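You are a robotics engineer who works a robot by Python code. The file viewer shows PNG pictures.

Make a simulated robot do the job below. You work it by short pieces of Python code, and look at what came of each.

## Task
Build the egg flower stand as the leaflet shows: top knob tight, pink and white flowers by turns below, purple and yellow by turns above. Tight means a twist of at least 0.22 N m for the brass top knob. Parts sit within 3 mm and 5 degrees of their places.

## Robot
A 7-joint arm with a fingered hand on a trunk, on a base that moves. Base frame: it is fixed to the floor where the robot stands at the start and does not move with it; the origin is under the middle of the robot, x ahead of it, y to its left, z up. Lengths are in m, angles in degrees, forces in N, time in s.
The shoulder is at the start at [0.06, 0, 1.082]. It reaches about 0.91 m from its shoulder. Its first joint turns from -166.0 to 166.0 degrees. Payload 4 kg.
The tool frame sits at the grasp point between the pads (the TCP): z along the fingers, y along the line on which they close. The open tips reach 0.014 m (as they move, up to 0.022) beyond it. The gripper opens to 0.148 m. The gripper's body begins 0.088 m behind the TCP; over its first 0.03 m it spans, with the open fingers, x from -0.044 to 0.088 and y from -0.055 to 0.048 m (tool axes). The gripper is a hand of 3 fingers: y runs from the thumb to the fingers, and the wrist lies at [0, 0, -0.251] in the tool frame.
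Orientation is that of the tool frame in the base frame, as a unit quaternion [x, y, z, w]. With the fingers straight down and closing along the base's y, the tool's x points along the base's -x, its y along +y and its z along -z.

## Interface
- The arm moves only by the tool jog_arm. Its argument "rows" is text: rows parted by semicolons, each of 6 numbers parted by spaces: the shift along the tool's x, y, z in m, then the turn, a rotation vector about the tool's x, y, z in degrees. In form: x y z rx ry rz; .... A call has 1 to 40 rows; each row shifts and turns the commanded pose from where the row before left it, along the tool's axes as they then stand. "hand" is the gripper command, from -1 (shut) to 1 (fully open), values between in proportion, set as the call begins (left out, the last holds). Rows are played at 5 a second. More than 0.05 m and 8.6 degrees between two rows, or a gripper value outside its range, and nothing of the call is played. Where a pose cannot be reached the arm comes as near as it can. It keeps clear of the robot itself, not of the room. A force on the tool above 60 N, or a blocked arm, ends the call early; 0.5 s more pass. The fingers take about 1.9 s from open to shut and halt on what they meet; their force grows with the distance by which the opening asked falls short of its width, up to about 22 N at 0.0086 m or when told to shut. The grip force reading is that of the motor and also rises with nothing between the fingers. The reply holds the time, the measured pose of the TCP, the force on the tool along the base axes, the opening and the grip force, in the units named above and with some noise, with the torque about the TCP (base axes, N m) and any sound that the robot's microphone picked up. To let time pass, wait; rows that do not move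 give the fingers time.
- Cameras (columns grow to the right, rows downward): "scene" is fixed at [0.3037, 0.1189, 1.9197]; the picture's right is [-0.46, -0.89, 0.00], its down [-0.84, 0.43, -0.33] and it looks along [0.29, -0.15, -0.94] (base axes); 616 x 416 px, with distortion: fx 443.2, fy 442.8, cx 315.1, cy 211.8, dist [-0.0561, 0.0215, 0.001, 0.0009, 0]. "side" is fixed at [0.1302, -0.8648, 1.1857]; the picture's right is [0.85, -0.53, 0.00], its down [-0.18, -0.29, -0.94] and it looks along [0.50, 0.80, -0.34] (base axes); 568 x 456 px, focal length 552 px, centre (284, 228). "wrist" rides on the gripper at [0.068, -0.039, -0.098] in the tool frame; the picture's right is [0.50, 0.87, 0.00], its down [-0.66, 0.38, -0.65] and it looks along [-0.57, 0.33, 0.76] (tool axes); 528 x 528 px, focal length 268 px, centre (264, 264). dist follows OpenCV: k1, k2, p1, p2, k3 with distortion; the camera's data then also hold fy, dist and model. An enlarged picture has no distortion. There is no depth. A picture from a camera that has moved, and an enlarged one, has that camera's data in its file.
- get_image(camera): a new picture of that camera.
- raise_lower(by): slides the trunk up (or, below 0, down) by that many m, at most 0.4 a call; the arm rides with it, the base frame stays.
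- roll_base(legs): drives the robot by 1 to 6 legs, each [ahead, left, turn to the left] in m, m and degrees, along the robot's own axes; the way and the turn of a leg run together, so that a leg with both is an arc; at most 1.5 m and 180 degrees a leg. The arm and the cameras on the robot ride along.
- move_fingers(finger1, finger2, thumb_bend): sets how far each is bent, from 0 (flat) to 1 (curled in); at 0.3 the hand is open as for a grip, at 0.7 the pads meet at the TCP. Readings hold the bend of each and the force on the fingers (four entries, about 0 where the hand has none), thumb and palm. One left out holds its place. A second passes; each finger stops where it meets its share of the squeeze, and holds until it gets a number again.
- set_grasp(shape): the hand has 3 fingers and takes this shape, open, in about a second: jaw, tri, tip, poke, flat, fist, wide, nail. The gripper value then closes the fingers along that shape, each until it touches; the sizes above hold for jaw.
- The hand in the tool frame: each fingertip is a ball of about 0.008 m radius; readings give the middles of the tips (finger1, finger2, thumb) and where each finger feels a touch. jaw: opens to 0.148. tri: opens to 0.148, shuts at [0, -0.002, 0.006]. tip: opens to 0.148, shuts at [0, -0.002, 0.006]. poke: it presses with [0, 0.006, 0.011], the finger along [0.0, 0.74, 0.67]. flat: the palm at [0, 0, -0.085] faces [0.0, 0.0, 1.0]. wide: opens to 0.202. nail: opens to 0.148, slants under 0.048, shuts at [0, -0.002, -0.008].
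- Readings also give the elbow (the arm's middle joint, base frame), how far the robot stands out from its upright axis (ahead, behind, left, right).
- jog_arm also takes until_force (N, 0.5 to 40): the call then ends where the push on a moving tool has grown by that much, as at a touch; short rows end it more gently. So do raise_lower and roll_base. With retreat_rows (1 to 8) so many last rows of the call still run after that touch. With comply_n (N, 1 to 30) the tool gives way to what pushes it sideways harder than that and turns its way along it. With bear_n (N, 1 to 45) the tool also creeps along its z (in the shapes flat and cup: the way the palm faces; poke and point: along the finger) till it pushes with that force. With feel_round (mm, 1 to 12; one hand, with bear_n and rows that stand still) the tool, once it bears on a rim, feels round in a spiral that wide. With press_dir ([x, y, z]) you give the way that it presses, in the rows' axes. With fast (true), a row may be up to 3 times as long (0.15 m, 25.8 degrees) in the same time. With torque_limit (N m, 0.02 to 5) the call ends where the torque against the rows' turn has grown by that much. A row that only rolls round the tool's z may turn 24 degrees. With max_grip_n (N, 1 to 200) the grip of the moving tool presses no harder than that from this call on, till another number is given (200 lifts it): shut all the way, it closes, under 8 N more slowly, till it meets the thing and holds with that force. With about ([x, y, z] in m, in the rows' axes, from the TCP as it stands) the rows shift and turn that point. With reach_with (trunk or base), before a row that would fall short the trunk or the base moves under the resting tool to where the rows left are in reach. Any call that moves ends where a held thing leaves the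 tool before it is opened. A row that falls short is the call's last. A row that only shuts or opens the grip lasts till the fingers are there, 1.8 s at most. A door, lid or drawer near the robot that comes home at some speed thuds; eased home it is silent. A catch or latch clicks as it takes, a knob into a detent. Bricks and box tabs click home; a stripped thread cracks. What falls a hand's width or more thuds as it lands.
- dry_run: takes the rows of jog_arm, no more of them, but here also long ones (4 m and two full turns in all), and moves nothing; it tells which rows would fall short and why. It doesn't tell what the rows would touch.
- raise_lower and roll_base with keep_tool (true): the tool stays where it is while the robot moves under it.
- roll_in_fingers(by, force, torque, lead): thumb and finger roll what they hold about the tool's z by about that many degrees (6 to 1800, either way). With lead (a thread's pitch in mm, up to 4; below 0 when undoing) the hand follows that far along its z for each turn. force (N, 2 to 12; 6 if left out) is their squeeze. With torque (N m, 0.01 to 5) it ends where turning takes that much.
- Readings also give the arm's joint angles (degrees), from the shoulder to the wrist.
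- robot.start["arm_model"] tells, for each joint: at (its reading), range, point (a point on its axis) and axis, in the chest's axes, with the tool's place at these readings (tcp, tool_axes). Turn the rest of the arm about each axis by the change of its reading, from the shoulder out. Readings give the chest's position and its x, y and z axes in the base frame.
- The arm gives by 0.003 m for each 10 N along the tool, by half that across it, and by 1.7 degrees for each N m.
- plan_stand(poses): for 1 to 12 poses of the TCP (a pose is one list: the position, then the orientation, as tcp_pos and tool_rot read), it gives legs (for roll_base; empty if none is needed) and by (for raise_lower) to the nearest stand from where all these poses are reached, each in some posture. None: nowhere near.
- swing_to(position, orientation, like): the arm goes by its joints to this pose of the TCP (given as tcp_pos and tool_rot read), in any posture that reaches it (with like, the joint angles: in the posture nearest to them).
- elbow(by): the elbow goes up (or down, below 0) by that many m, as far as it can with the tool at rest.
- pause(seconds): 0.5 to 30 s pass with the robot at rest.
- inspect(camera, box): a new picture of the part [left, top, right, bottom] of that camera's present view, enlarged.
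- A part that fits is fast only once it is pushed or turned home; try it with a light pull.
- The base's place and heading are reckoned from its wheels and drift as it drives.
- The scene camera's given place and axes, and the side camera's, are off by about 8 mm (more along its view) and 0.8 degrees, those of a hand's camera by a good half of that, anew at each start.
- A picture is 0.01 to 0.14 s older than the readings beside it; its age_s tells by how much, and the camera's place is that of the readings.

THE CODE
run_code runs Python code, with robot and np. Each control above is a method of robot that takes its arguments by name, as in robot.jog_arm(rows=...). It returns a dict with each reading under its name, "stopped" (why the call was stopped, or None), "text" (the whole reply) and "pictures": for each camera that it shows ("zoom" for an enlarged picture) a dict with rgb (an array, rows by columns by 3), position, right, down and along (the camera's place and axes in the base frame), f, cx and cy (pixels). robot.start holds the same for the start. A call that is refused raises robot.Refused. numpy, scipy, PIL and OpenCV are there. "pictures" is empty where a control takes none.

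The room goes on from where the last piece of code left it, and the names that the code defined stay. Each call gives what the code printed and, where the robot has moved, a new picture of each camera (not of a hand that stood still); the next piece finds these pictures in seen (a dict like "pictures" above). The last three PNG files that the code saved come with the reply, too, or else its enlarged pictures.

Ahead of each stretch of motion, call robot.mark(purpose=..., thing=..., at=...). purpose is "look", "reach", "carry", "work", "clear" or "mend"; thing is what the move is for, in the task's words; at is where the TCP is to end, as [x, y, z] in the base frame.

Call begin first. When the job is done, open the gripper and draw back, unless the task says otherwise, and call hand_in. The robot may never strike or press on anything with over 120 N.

Request:
begin()

```text
The code runs in /workdir/runs/start0.
time: 0.0
tcp_pos: [0.2442, -0.2338, 1.1135]
tool_rot: [0.0, 1.0, 0.0, -0.001]
ft_force: [0.7, 0.4, -0.2]
wrist_torque: [-0.01, -0.01, -0.01]
opening: 0.1482
finger_force: 0.2
shape: jaw
bend: [0.3, 0.3, 0.3]
finger forces: [0.1, 0.0, 0.1, 0.0, 0.0, 0.1]
fingertips: [[0.0709, 0.0412, 0.0065], [-0.0705, 0.041, 0.006], [0.0006, -0.082, 0.0057]]
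joint angles: [25.4, -11.2, -22.6, 116.4, -4.5, 74.0, -136.4]
elbow: [0.0253, 0.0004, 1.4178]
trunk travel left (down, up): [-0.517, 0.073]
robot x, y, heading: [0.0024, -0.0001, 0.0]
stands out: [0.327, 0.285, 0.313, 0.324]
chest position: [-0.0005, -0.0003, 1.0824]
chest axes: [[1.0, 0.0, 0.0], [0.0, 1.0, 0.0], [0.0, 0.0, 1.0]]
at 0 s; pictures: scene, wrist, side
```

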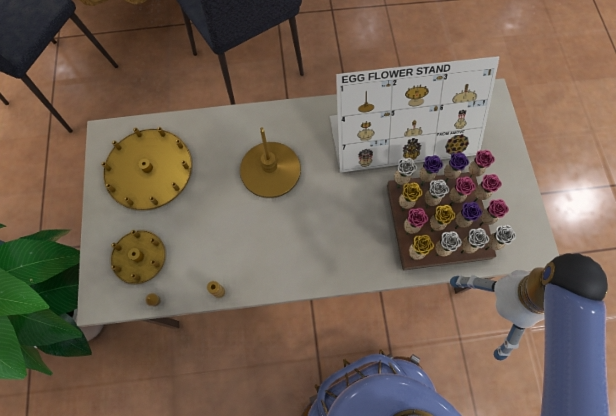

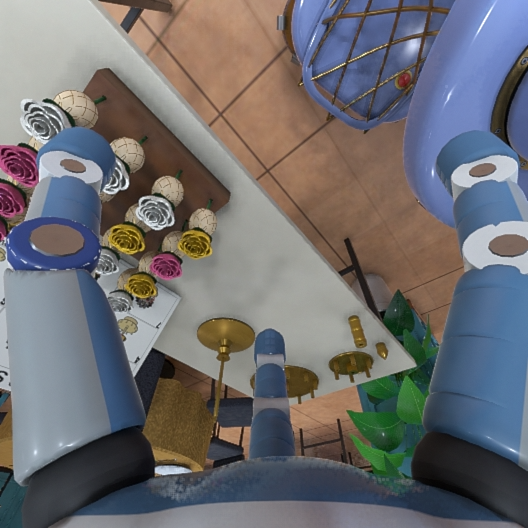

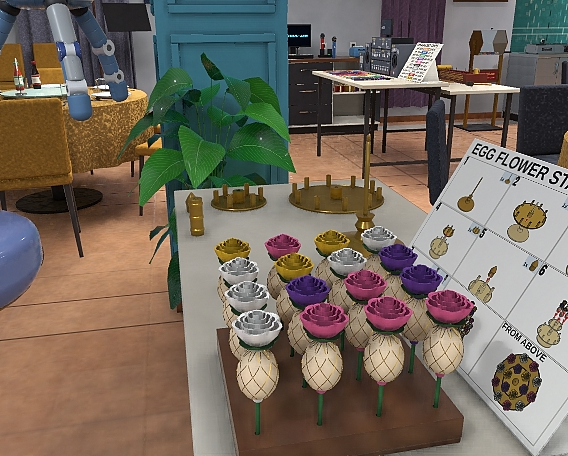

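```python
import os, json
print(robot.start.keys())
for k,v in robot.start.items():
    if k!='pictures' : print(k, v)
for k,p in robot.start['pictures'].items():
    print(k,{a:b for a,b in p.items() if a!='rgb'})
from PIL import Image
r=robot.inspect(camera='scene',box=[325,50,505,180]); print(r['text']); 
z=r['pictures']['zoom']; print({a:b for a,b in z.items() if a!='rgb'}, z['rgb'].shape)
r=robot.inspect(camera='side',box=[400,130,568,456])
```

```text
dict_keys(['stopped', 'text', 'time', 'tcp_pos', 'tool_rot', 'ft_force', 'wrist_torque', 'opening', 'finger_force', 'shape', 'bend', 'finger forces', 'fingertips', 'joint angles', 'elbow', 'trunk travel left (down, up)', 'robot x, y, heading', 'stands out', 'chest position', 'chest axes', 'pictures', 'arm_model'])
stopped None
text time: 0.0
tcp_pos: [0.2442, -0.2338, 1.1135]
tool_rot: [0.0, 1.0, 0.0, -0.001]
ft_force: [0.7, 0.4, -0.2]
wrist_torque: [-0.01, -0.01, -0.01]
opening: 0.1482
finger_force: 0.2
shape: jaw
bend: [0.3, 0.3, 0.3]
finger forces: [0.1, 0.0, 0.1, 0.0, 0.0, 0.1]
fingertips: [[0.0709, 0.0412, 0.0065], [-0.0705, 0.041, 0.006], [0.0006, -0.082, 0.0057]]
joint angles: [25.4, -11.2, -22.6, 116.4, -4.5, 74.0, -136.4]
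elbow: [0.0253, 0.0004, 1.4178]
trunk travel left (down, up): [-0.517, 0.073]
robot x, y, heading: [0.0024, -0.0001, 0.0]
stands out: [0.327, 0.285, 0.313, 0.324]
chest position: [-0.0005, -0.0003, 1.0824]
chest axes: [[1.0, 0.0, 0.0], [0.0, 1.0, 0.0], [0.0, 0.0, 1.0]]
time 0.0
tcp_pos [0.2442, -0.2338, 1.1135]
tool_rot [0.0, 1.0, 0.0, -0.001]
ft_force [0.7, 0.4, -0.2]
wrist_torque [-0.01, -0.01, -0.01]
opening 0.1482
finger_force 0.2
shape jaw
bend [0.3, 0.3, 0.3]
finger forces [0.1, 0.0, 0.1, 0.0, 0.0, 0.1]
fingertips [[0.0709, 0.0412, 0.0065], [-0.0705, 0.041, 0.006], [0.0006, -0.082, 0.0057]]
joint angles [25.4, -11.2, -22.6, 116.4, -4.5, 74.0, -136.4]
elbow [0.0253, 0.0004, 1.4178]
trunk travel left (down, up) [-0.517, 0.073]
robot x, y, heading [0.0024, -0.0001, 0.0]
stands out [0.327, 0.285, 0.313, 0.324]
chest position [-0.0005, -0.0003, 1.0824]
chest axes [[1.0, 0.0, 0.0], [0.0, 1.0, 0.0], [0.0, 0.0, 1.0]]
arm_model {'at': [25.42, -11.21, -22.6, 116.41, -4.45, 74.01, -136.39], 'range': [[-164.0, 164.0], [-84.0, 118.0], [-147.0, 147.0], [2.0, 147.0], [-164.0, 164.0], [-115.0, 115.0], [-172.0, 172.0]], 'point': [[0.06, 0.0, -0.1617], [0.06, 0.0, 0.0002], [0.0423, 0.0084, 0.0992], [0.0248, 0.0012, 0.3369], [0.0982, -0.0801, 0.3434], [0.244, -0.2331, 0.2828], [0.244, -0.2331, 0.2128]], 'axis': [[0.0, 0.0, -1.0], [0.4293, 0.9032, 0.0], [-0.1756, 0.0835, 0.9809], [0.7367, 0.672, 0.0747], [0.6629, -0.6961, -0.2756], [0.7242, 0.6896, 0.0001], [0.0, 0.0001, -1.0]], 'slides': [False, False, False, False, False, False, False], 'tcp': [0.244, -0.2331, 0.0321], 'tool_axes': [[-1.0, 0.0002, 0.0], [0.0002, 1.0, 0.0001], [0.0, 0.0001, -1.0]]}
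scene {'position': array([0.3037, 0.1189, 1.9197]), 'right': array([-0.4589, -0.8885,  0.    ]), 'down': array([-0.8392,  0.4335, -0.3283]), 'along': array([ 0.2916, -0.1506, -0.9446]), 'f': 443.2, 'cx': 315.1, 'cy': 211.8, 'fy': 442.8, 'dist': array([-0.0561,  0.0215,  0.001 ,  0.0009,  0.    ]), 'model': 'radial', 'age_s': 0.091}
wrist {'position': array([ 0.1763, -0.2722,  1.2133]), 'right': array([-5.010e-01,  8.654e-01,  4.000e-04]), 'down': array([0.654 , 0.3784, 0.6551]), 'along': array([ 0.5668,  0.3286, -0.7555]), 'f': 268.4, 'cx': 264.0, 'cy': 264.0, 'age_s': 0.019}
side {'position': array([ 0.1302, -0.8648,  1.1857]), 'right': array([ 0.8479, -0.5302,  0.    ]), 'down': array([-0.1818, -0.2907, -0.9394]), 'along': array([ 0.498 ,  0.7965, -0.3429]), 'f': 551.7, 'cx': 284.0, 'cy': 228.0, 'age_s': 0.077}
3.14 times; it has an f, cx and cy of its own
{'position': array([0.3037, 0.1189, 1.9197]), 'right': array([-0.4589, -0.8885,  0.    ]), 'down': array([-0.8392,  0.4335, -0.3283]), 'along': array([ 0.2916, -0.1506, -0.9446]), 'f': 1390.3, 'cx': -10.0, 'cy': 516.8, 'age_s': 0.091} (417, 616, 3)
at 0 s; pictures: 002_zoom.png, 003_zoom.png
```

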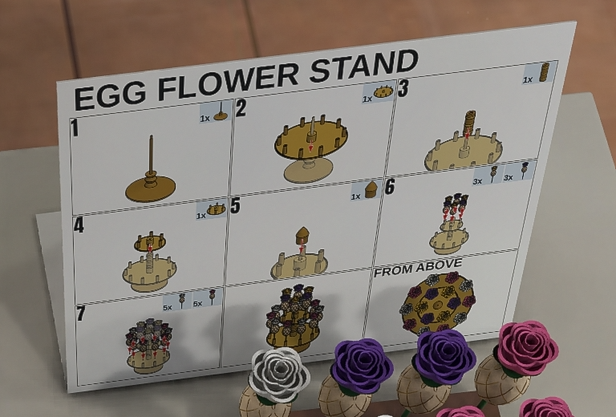

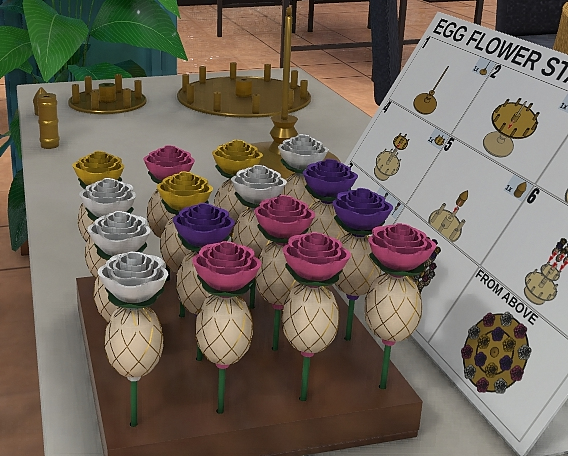

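```python
def zoom(cam,box,name=None,scale=None):
    r=robot.inspect(camera=cam,box=list(map(int,box)))
    z=r['pictures']['zoom']
    if name:
        im=Image.fromarray(z['rgb'])
        if scale: im=im.resize((int(im.width*scale),int(im.height*scale)),Image.LANCZOS)
        im.save(name)
    return z
zs=[zoom('scene',b) for b in ([340,70,440,140],[400,60,500,130],[340,110,440,178],[400,100,500,170])]
im=np.vstack([np.hstack([zs[0]['rgb'][:416],zs[1]['rgb'][:416]]),np.hstack([zs[2]['rgb'][:416],zs[3]['rgb'][:416]])])
Image.fromarray(im).resize((1848,1248),Image.LANCZOS).save('a.png')
zs=[zoom('side',b) for b in ([440,160,568,260],[420,220,548,320],[470,260,568,340],[470,330,568,420])]
im=np.vstack([np.hstack([zs[0]['rgb'],zs[1]['rgb']]),np.hstack([zs[2]['rgb'],zs[3]['rgb']])])
Image.fromarray(im).resize((1704,1368),Image.LANCZOS).save('b.png')
```

```text
at 0 s; pictures: a.png, b.png
```

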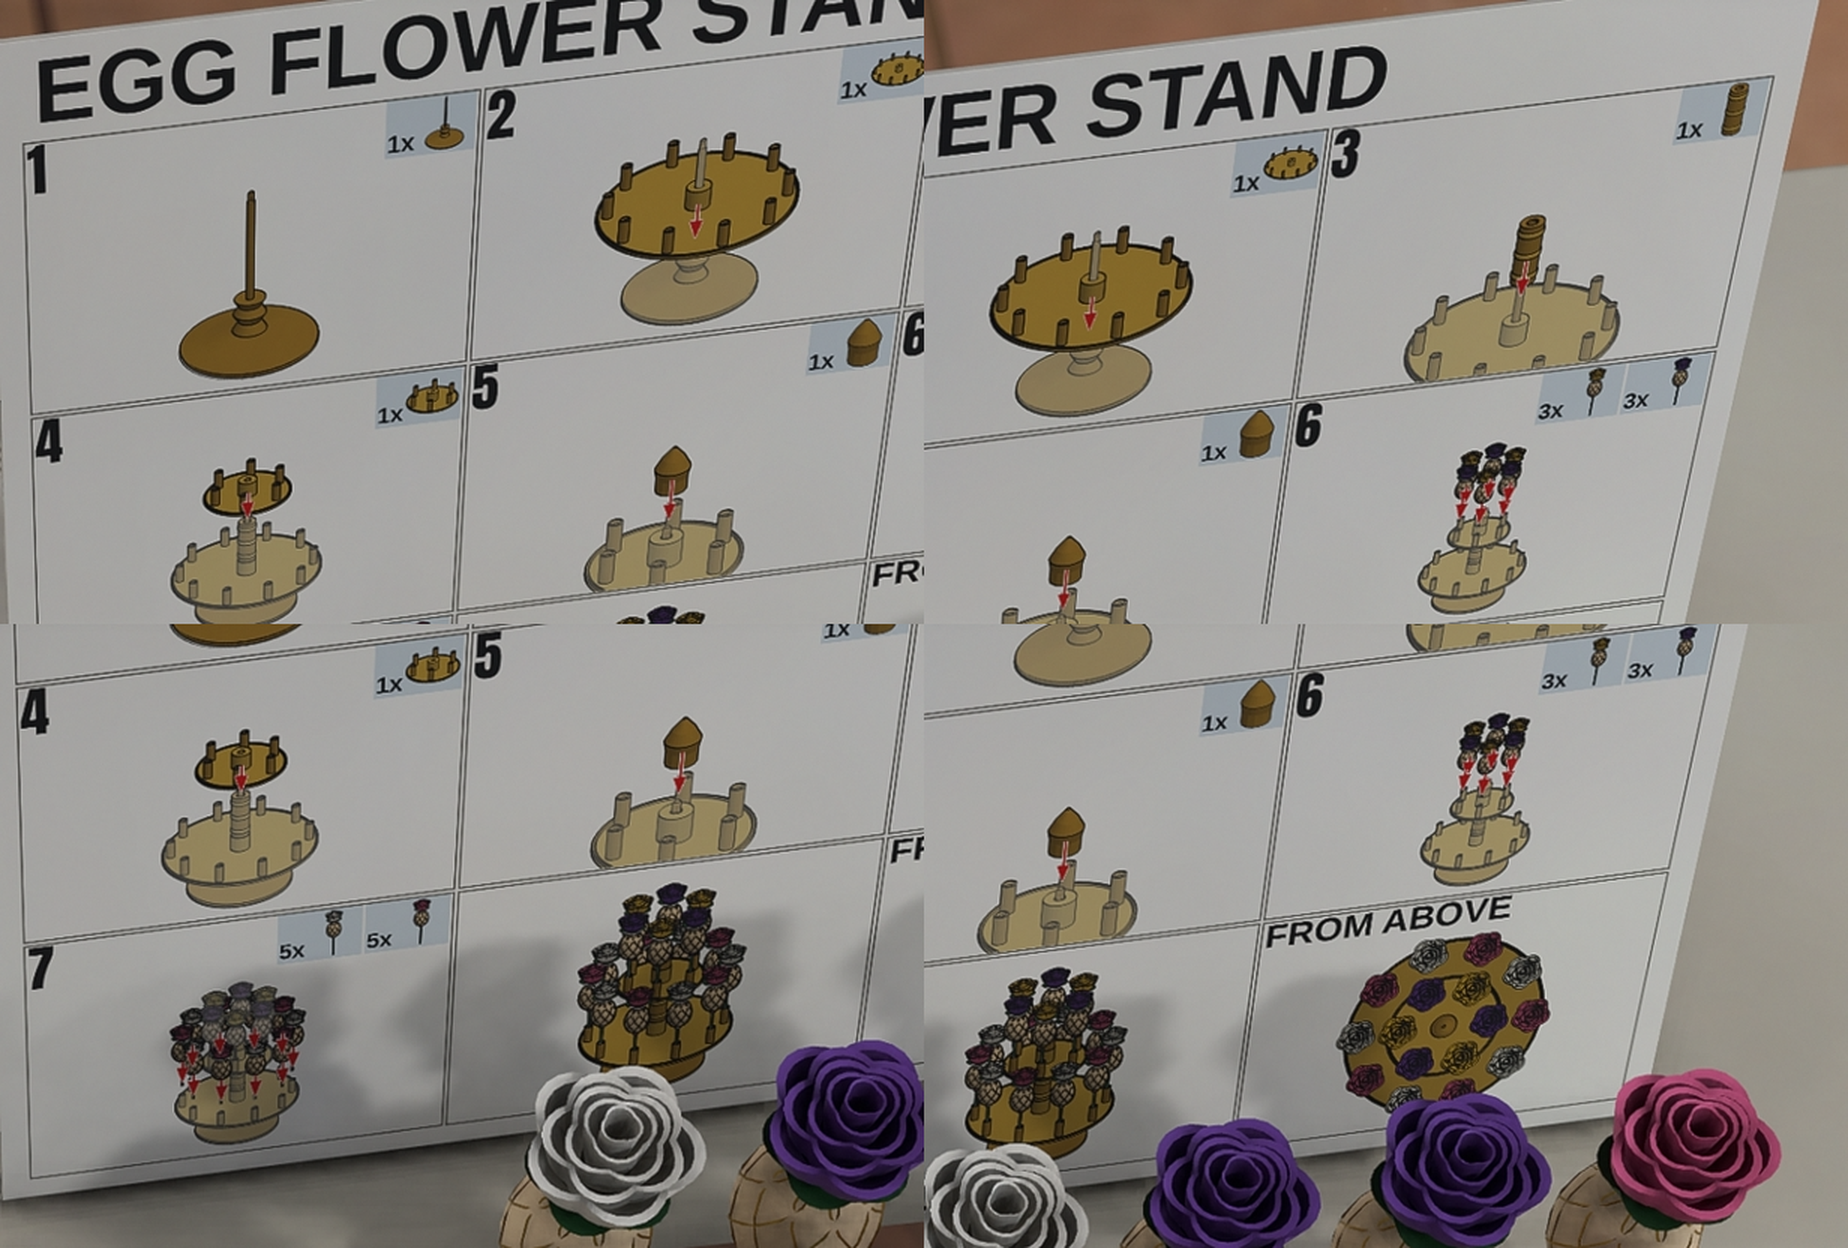

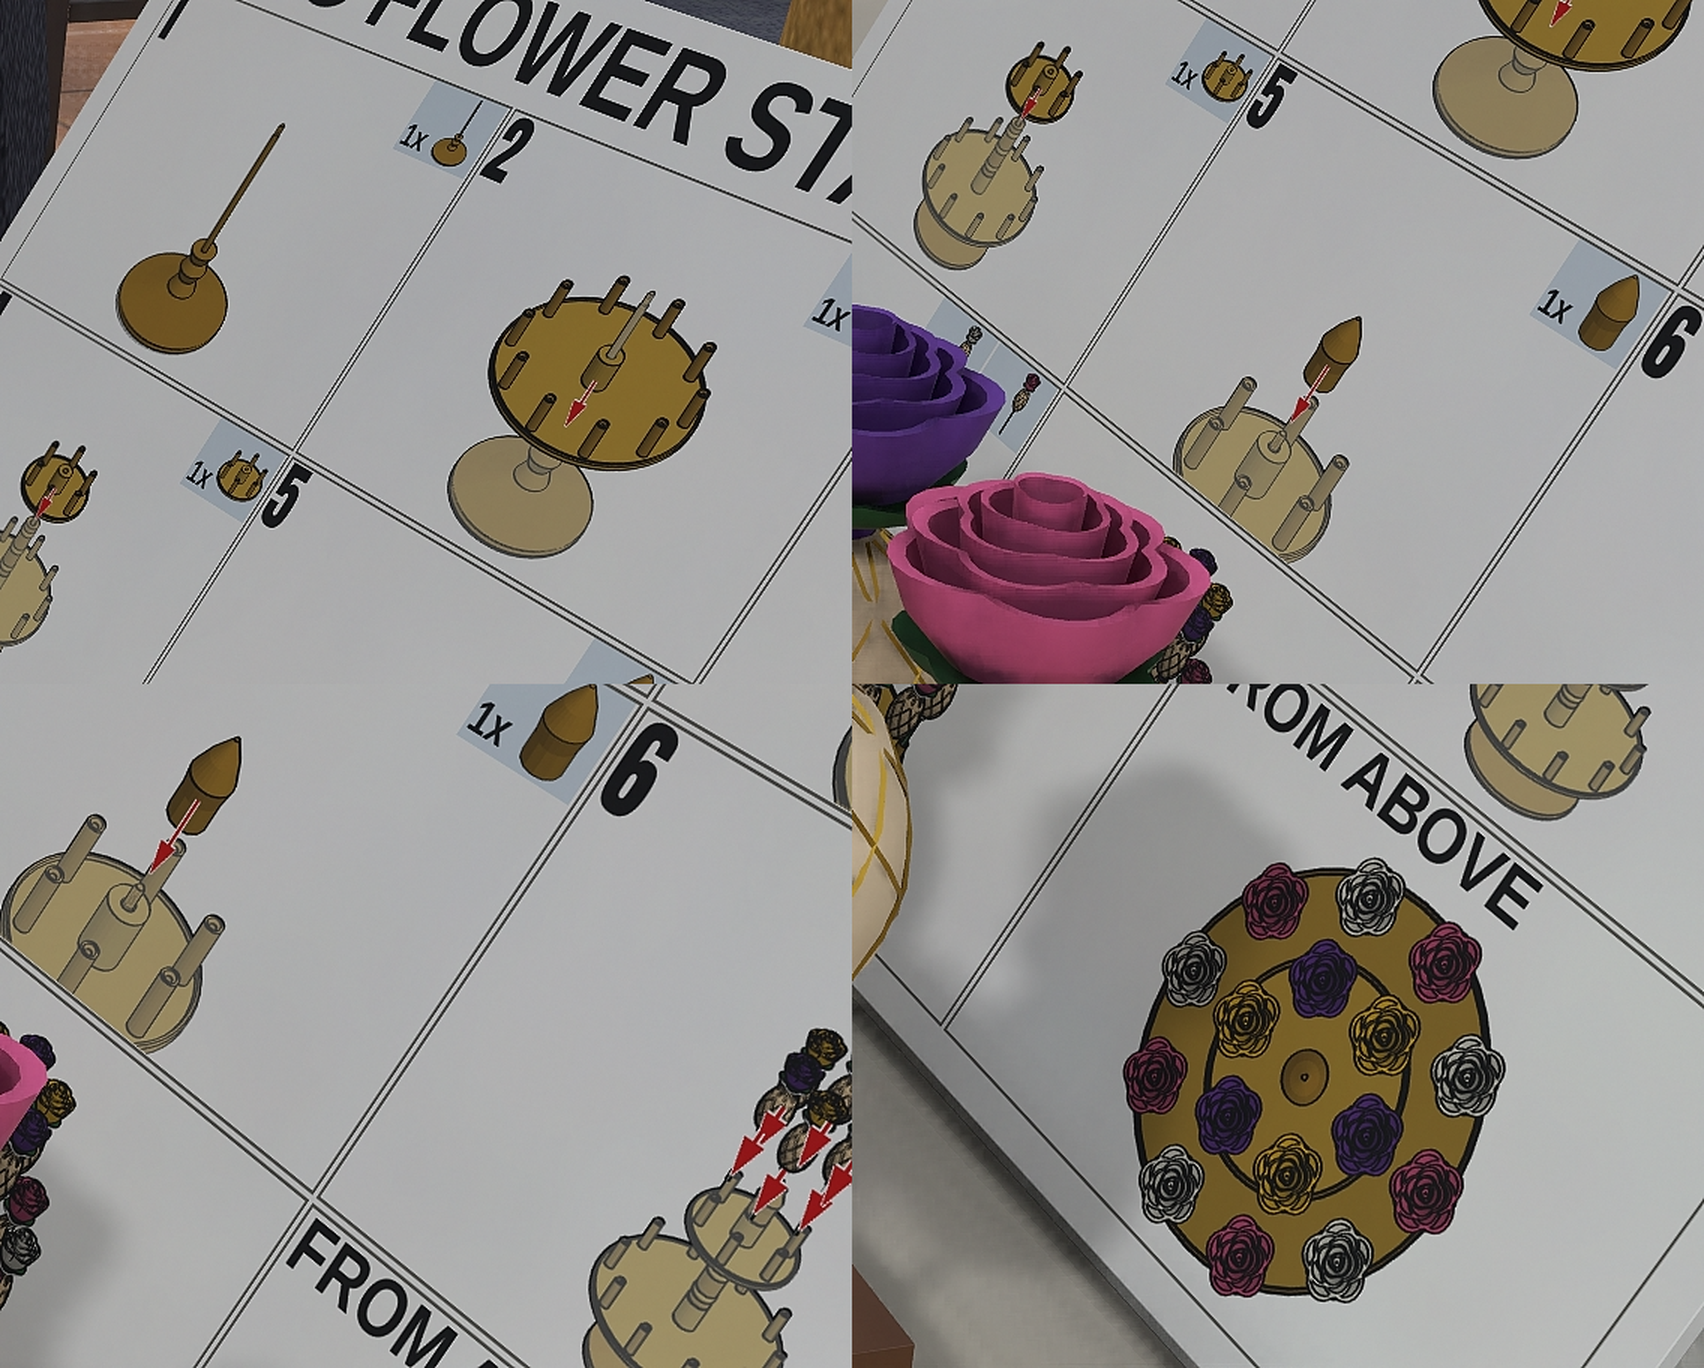

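```python
def grid(zs,name,cols=2,scale=1.5):
    h=max(z['rgb'].shape[0] for z in zs); w=max(z['rgb'].shape[1] for z in zs)
    rows=(len(zs)+cols-1)//cols
    im=np.zeros((h*rows,w*cols,3),np.uint8)
    for i,z in enumerate(zs):
        a=z['rgb']; im[(i//cols)*h:(i//cols)*h+a.shape[0],(i%cols)*w:(i%cols)*w+a.shape[1]]=a
    I=Image.fromarray(im); I.resize((int(I.width*scale),int(I.height*scale)),Image.LANCZOS).save(name)
    return h,w
S1=[zoom('scene',b) for b in ([80,120,222,216],[215,115,345,203],[90,222,192,291],[135,255,237,324])]
print(grid(S1,'a.png'))
S2=[zoom('side',b) for b in ([180,170,275,246],[285,160,390,244],[320,130,415,206],[320,200,415,276])]
print(grid(S2,'b.png'))
for z in S1+S2: print(z['rgb'].shape,z['f'],z['cx'],z['cy'])
```

```text
(417, 616)
(456, 568)
(417, 616, 3) 1867.7 1009.4 397.1
(417, 616, 3) 2082.1 474.4 458.3
(417, 616, 3) 2600.5 1342.0 -57.5
(417, 616, 3) 2621.9 1079.0 -255.7
(456, 568, 3) 3298.6 621.8 347.6
(456, 568, 3) 2984.4 -5.4 368.6
(456, 568, 3) 3298.6 -215.2 586.7
(456, 568, 3) 3298.6 -215.2 168.2
at 0 s; pictures: a.png, b.png
```

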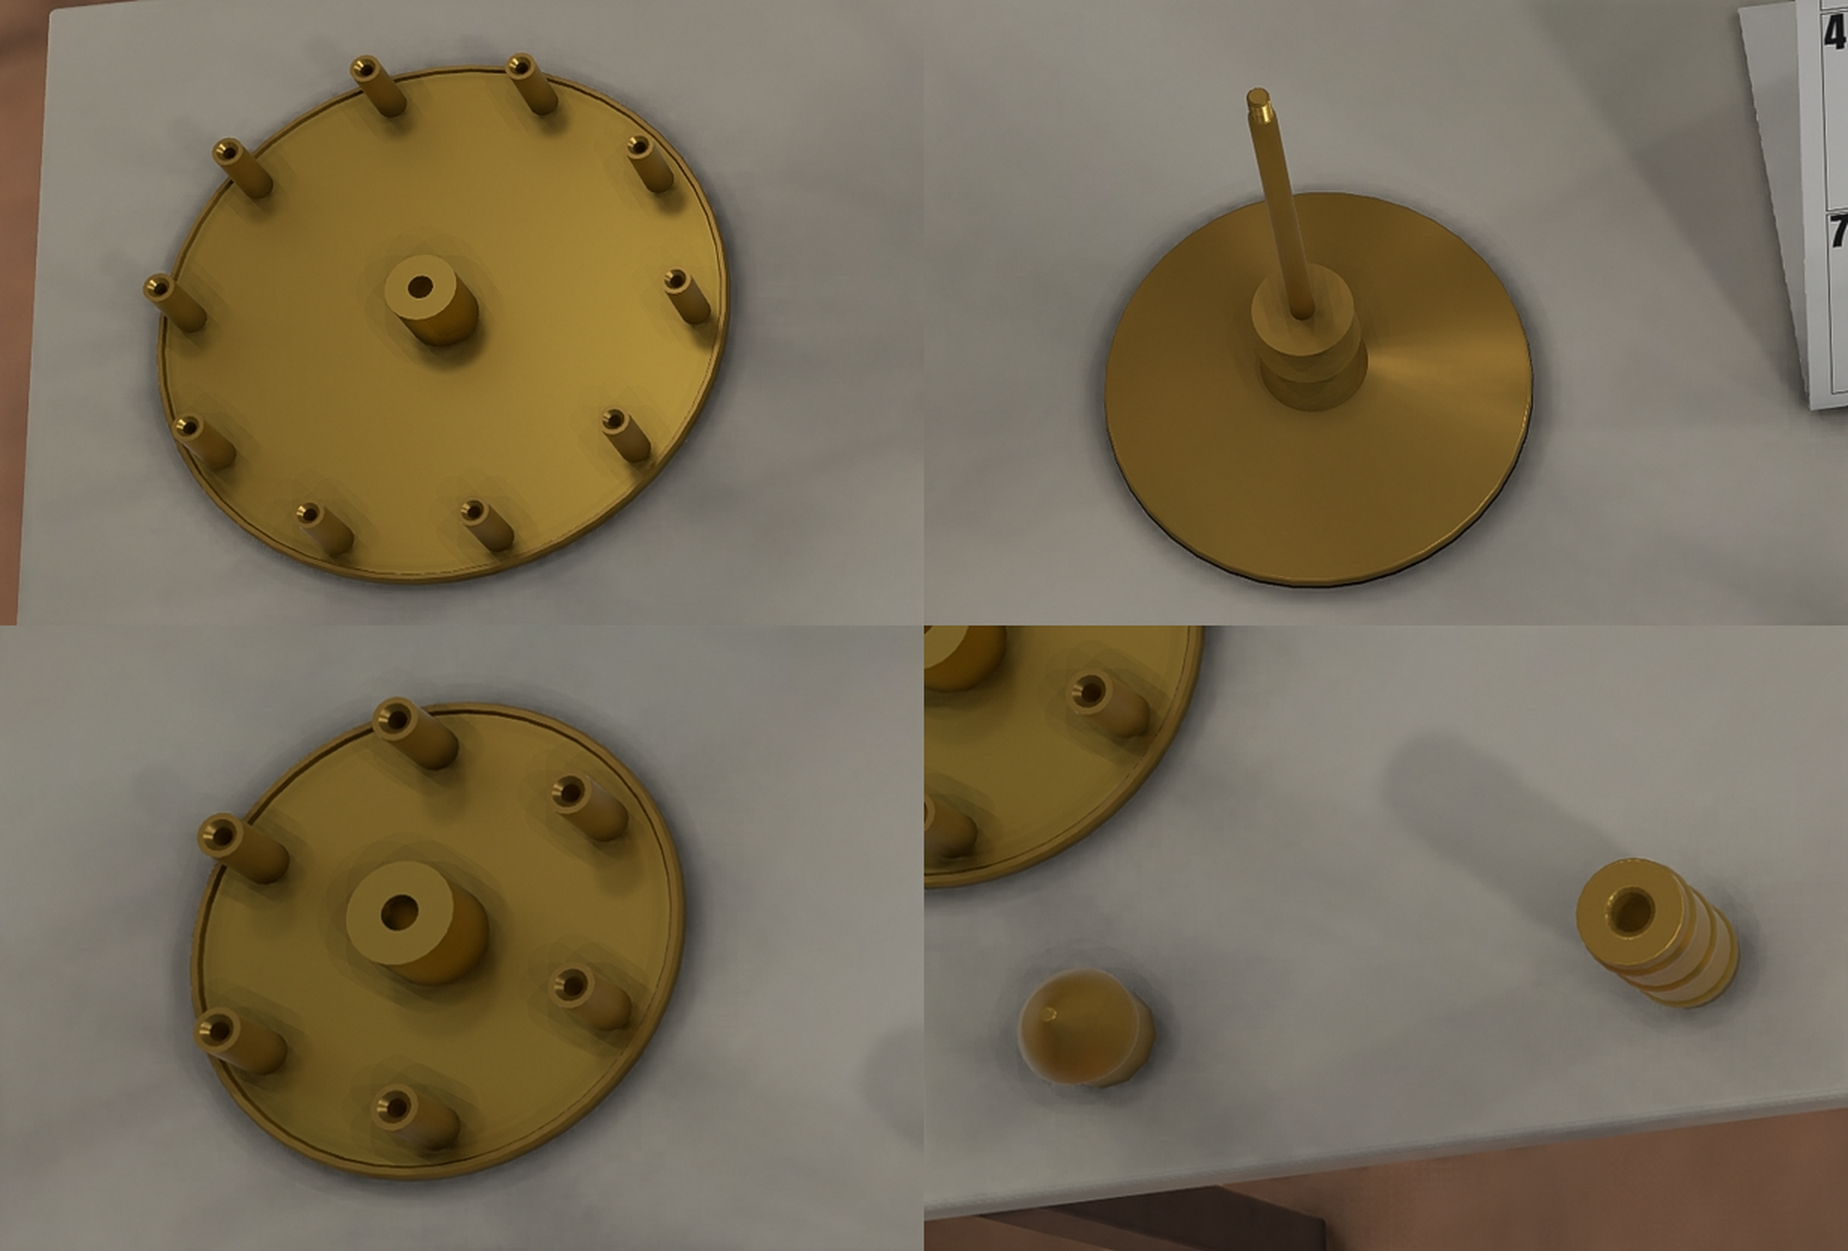

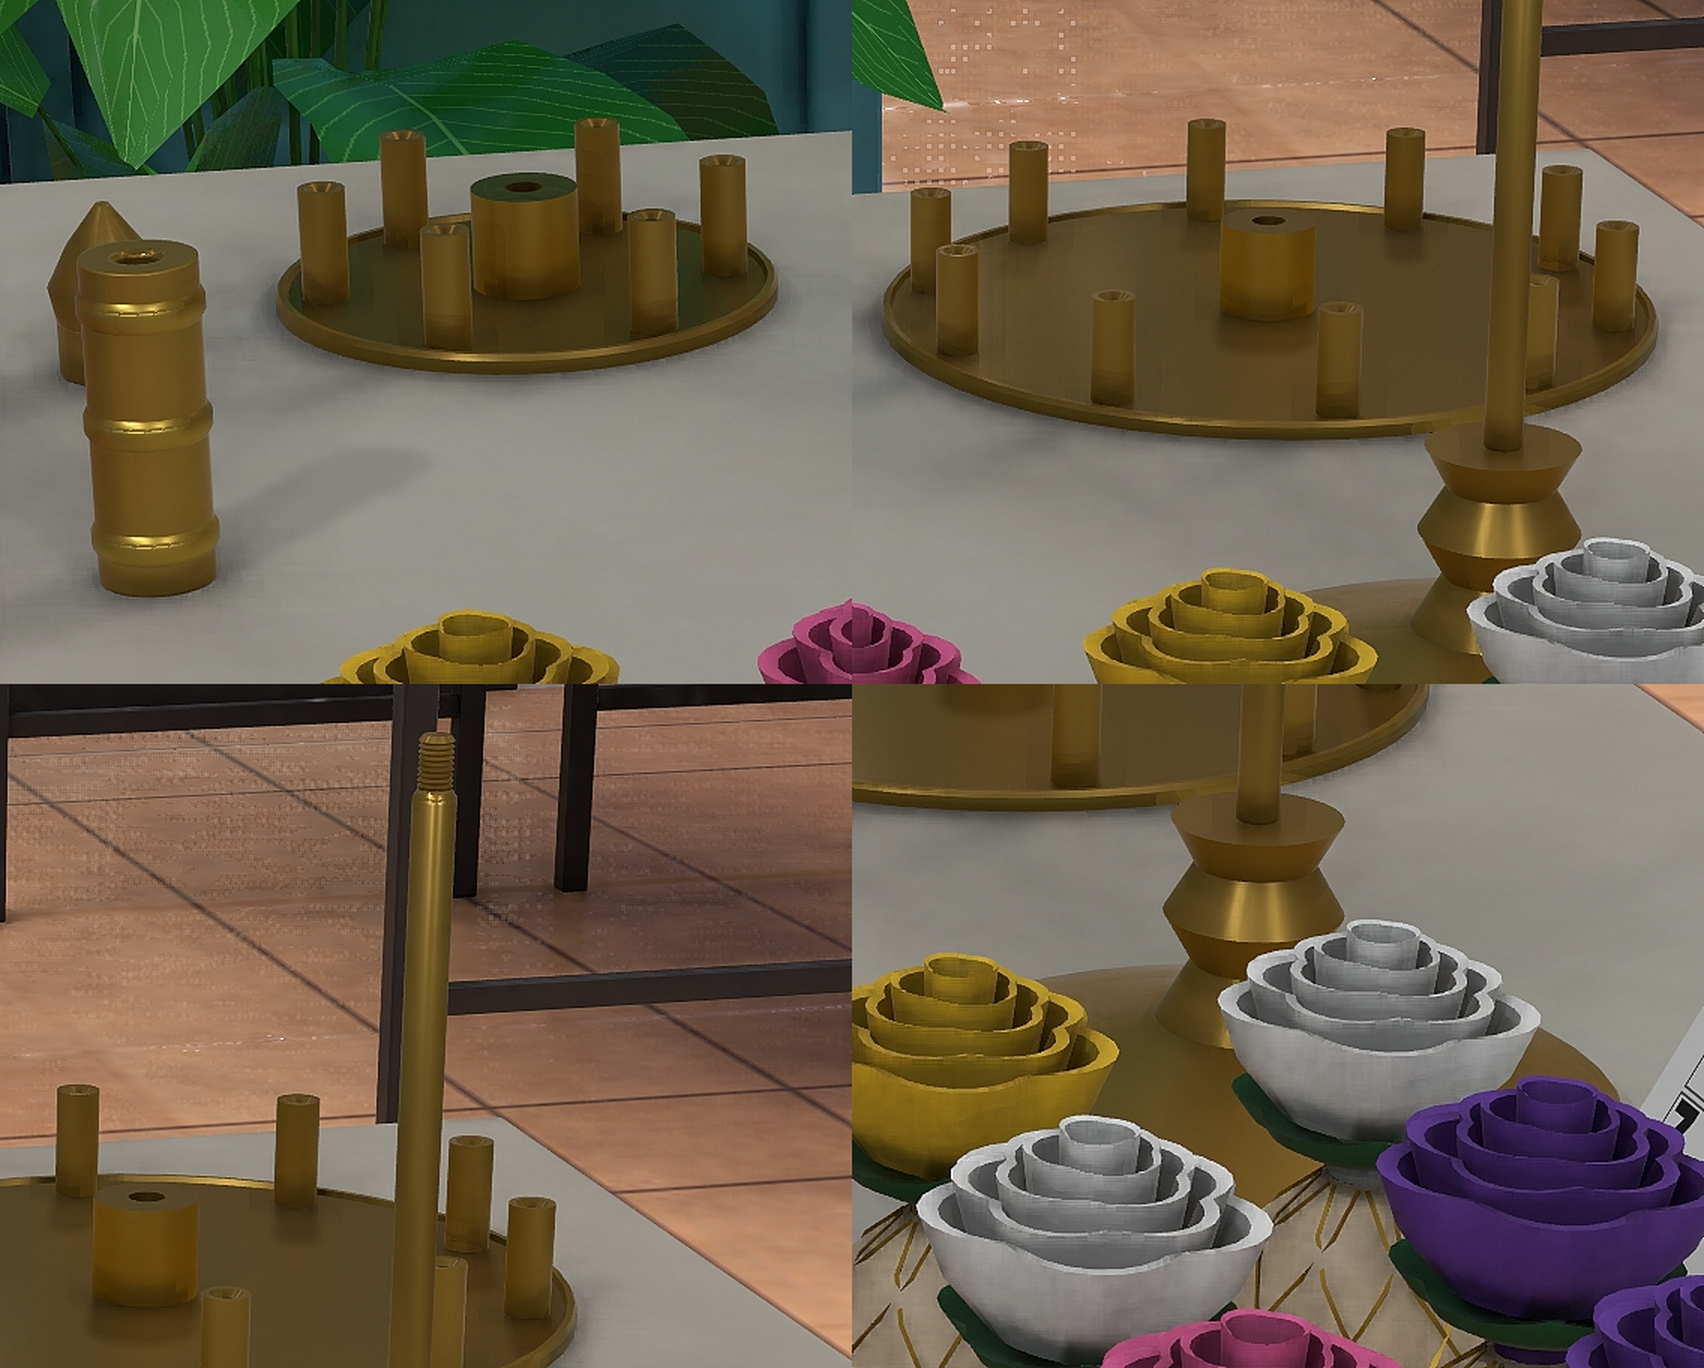

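```python
S3=[zoom('scene',b) for b in ([380,140,530,241],[380,185,530,286],[435,255,555,336],[470,300,590,381])]
print(grid(S3,'a.png'))
S4=[zoom('side',b) for b in ([200,290,350,410],[200,340,345,456],[340,280,490,400],[40,20,160,130])]
print(grid(S4,'b.png'))
S5=[zoom('wrist',b) for b in ([0,60,170,230],[90,160,250,320],[180,290,320,430],[300,290,420,410])]
print(grid(S5,'c.png'))
for z in S3+S4+S5: print(z['rgb'].shape,z['f'],z['cx'],z['cy'])
```

```text
(417, 616)
(456, 568)
(528, 528)
(417, 616, 3) 1788.4 -262.3 296.2
(417, 616, 3) 1790.4 -262.6 112.0
(417, 616, 3) 2210.8 -600.4 -214.8
(417, 616, 3) 2183.7 -768.7 -436.8
(456, 568, 3) 2089.1 318.1 -234.0
(456, 568, 3) 2161.2 329.0 -437.1
(456, 568, 3) 2089.1 -212.1 -196.1
(456, 568, 3) 2287.1 1046.8 862.3
(528, 528, 3) 833.5 820.0 633.6
(528, 528, 3) 885.6 574.2 343.2
(528, 528, 3) 1012.1 316.8 -98.1
(528, 528, 3) 1180.8 -158.4 -114.4
at 0 s; pictures: a.png, b.png, c.png
```

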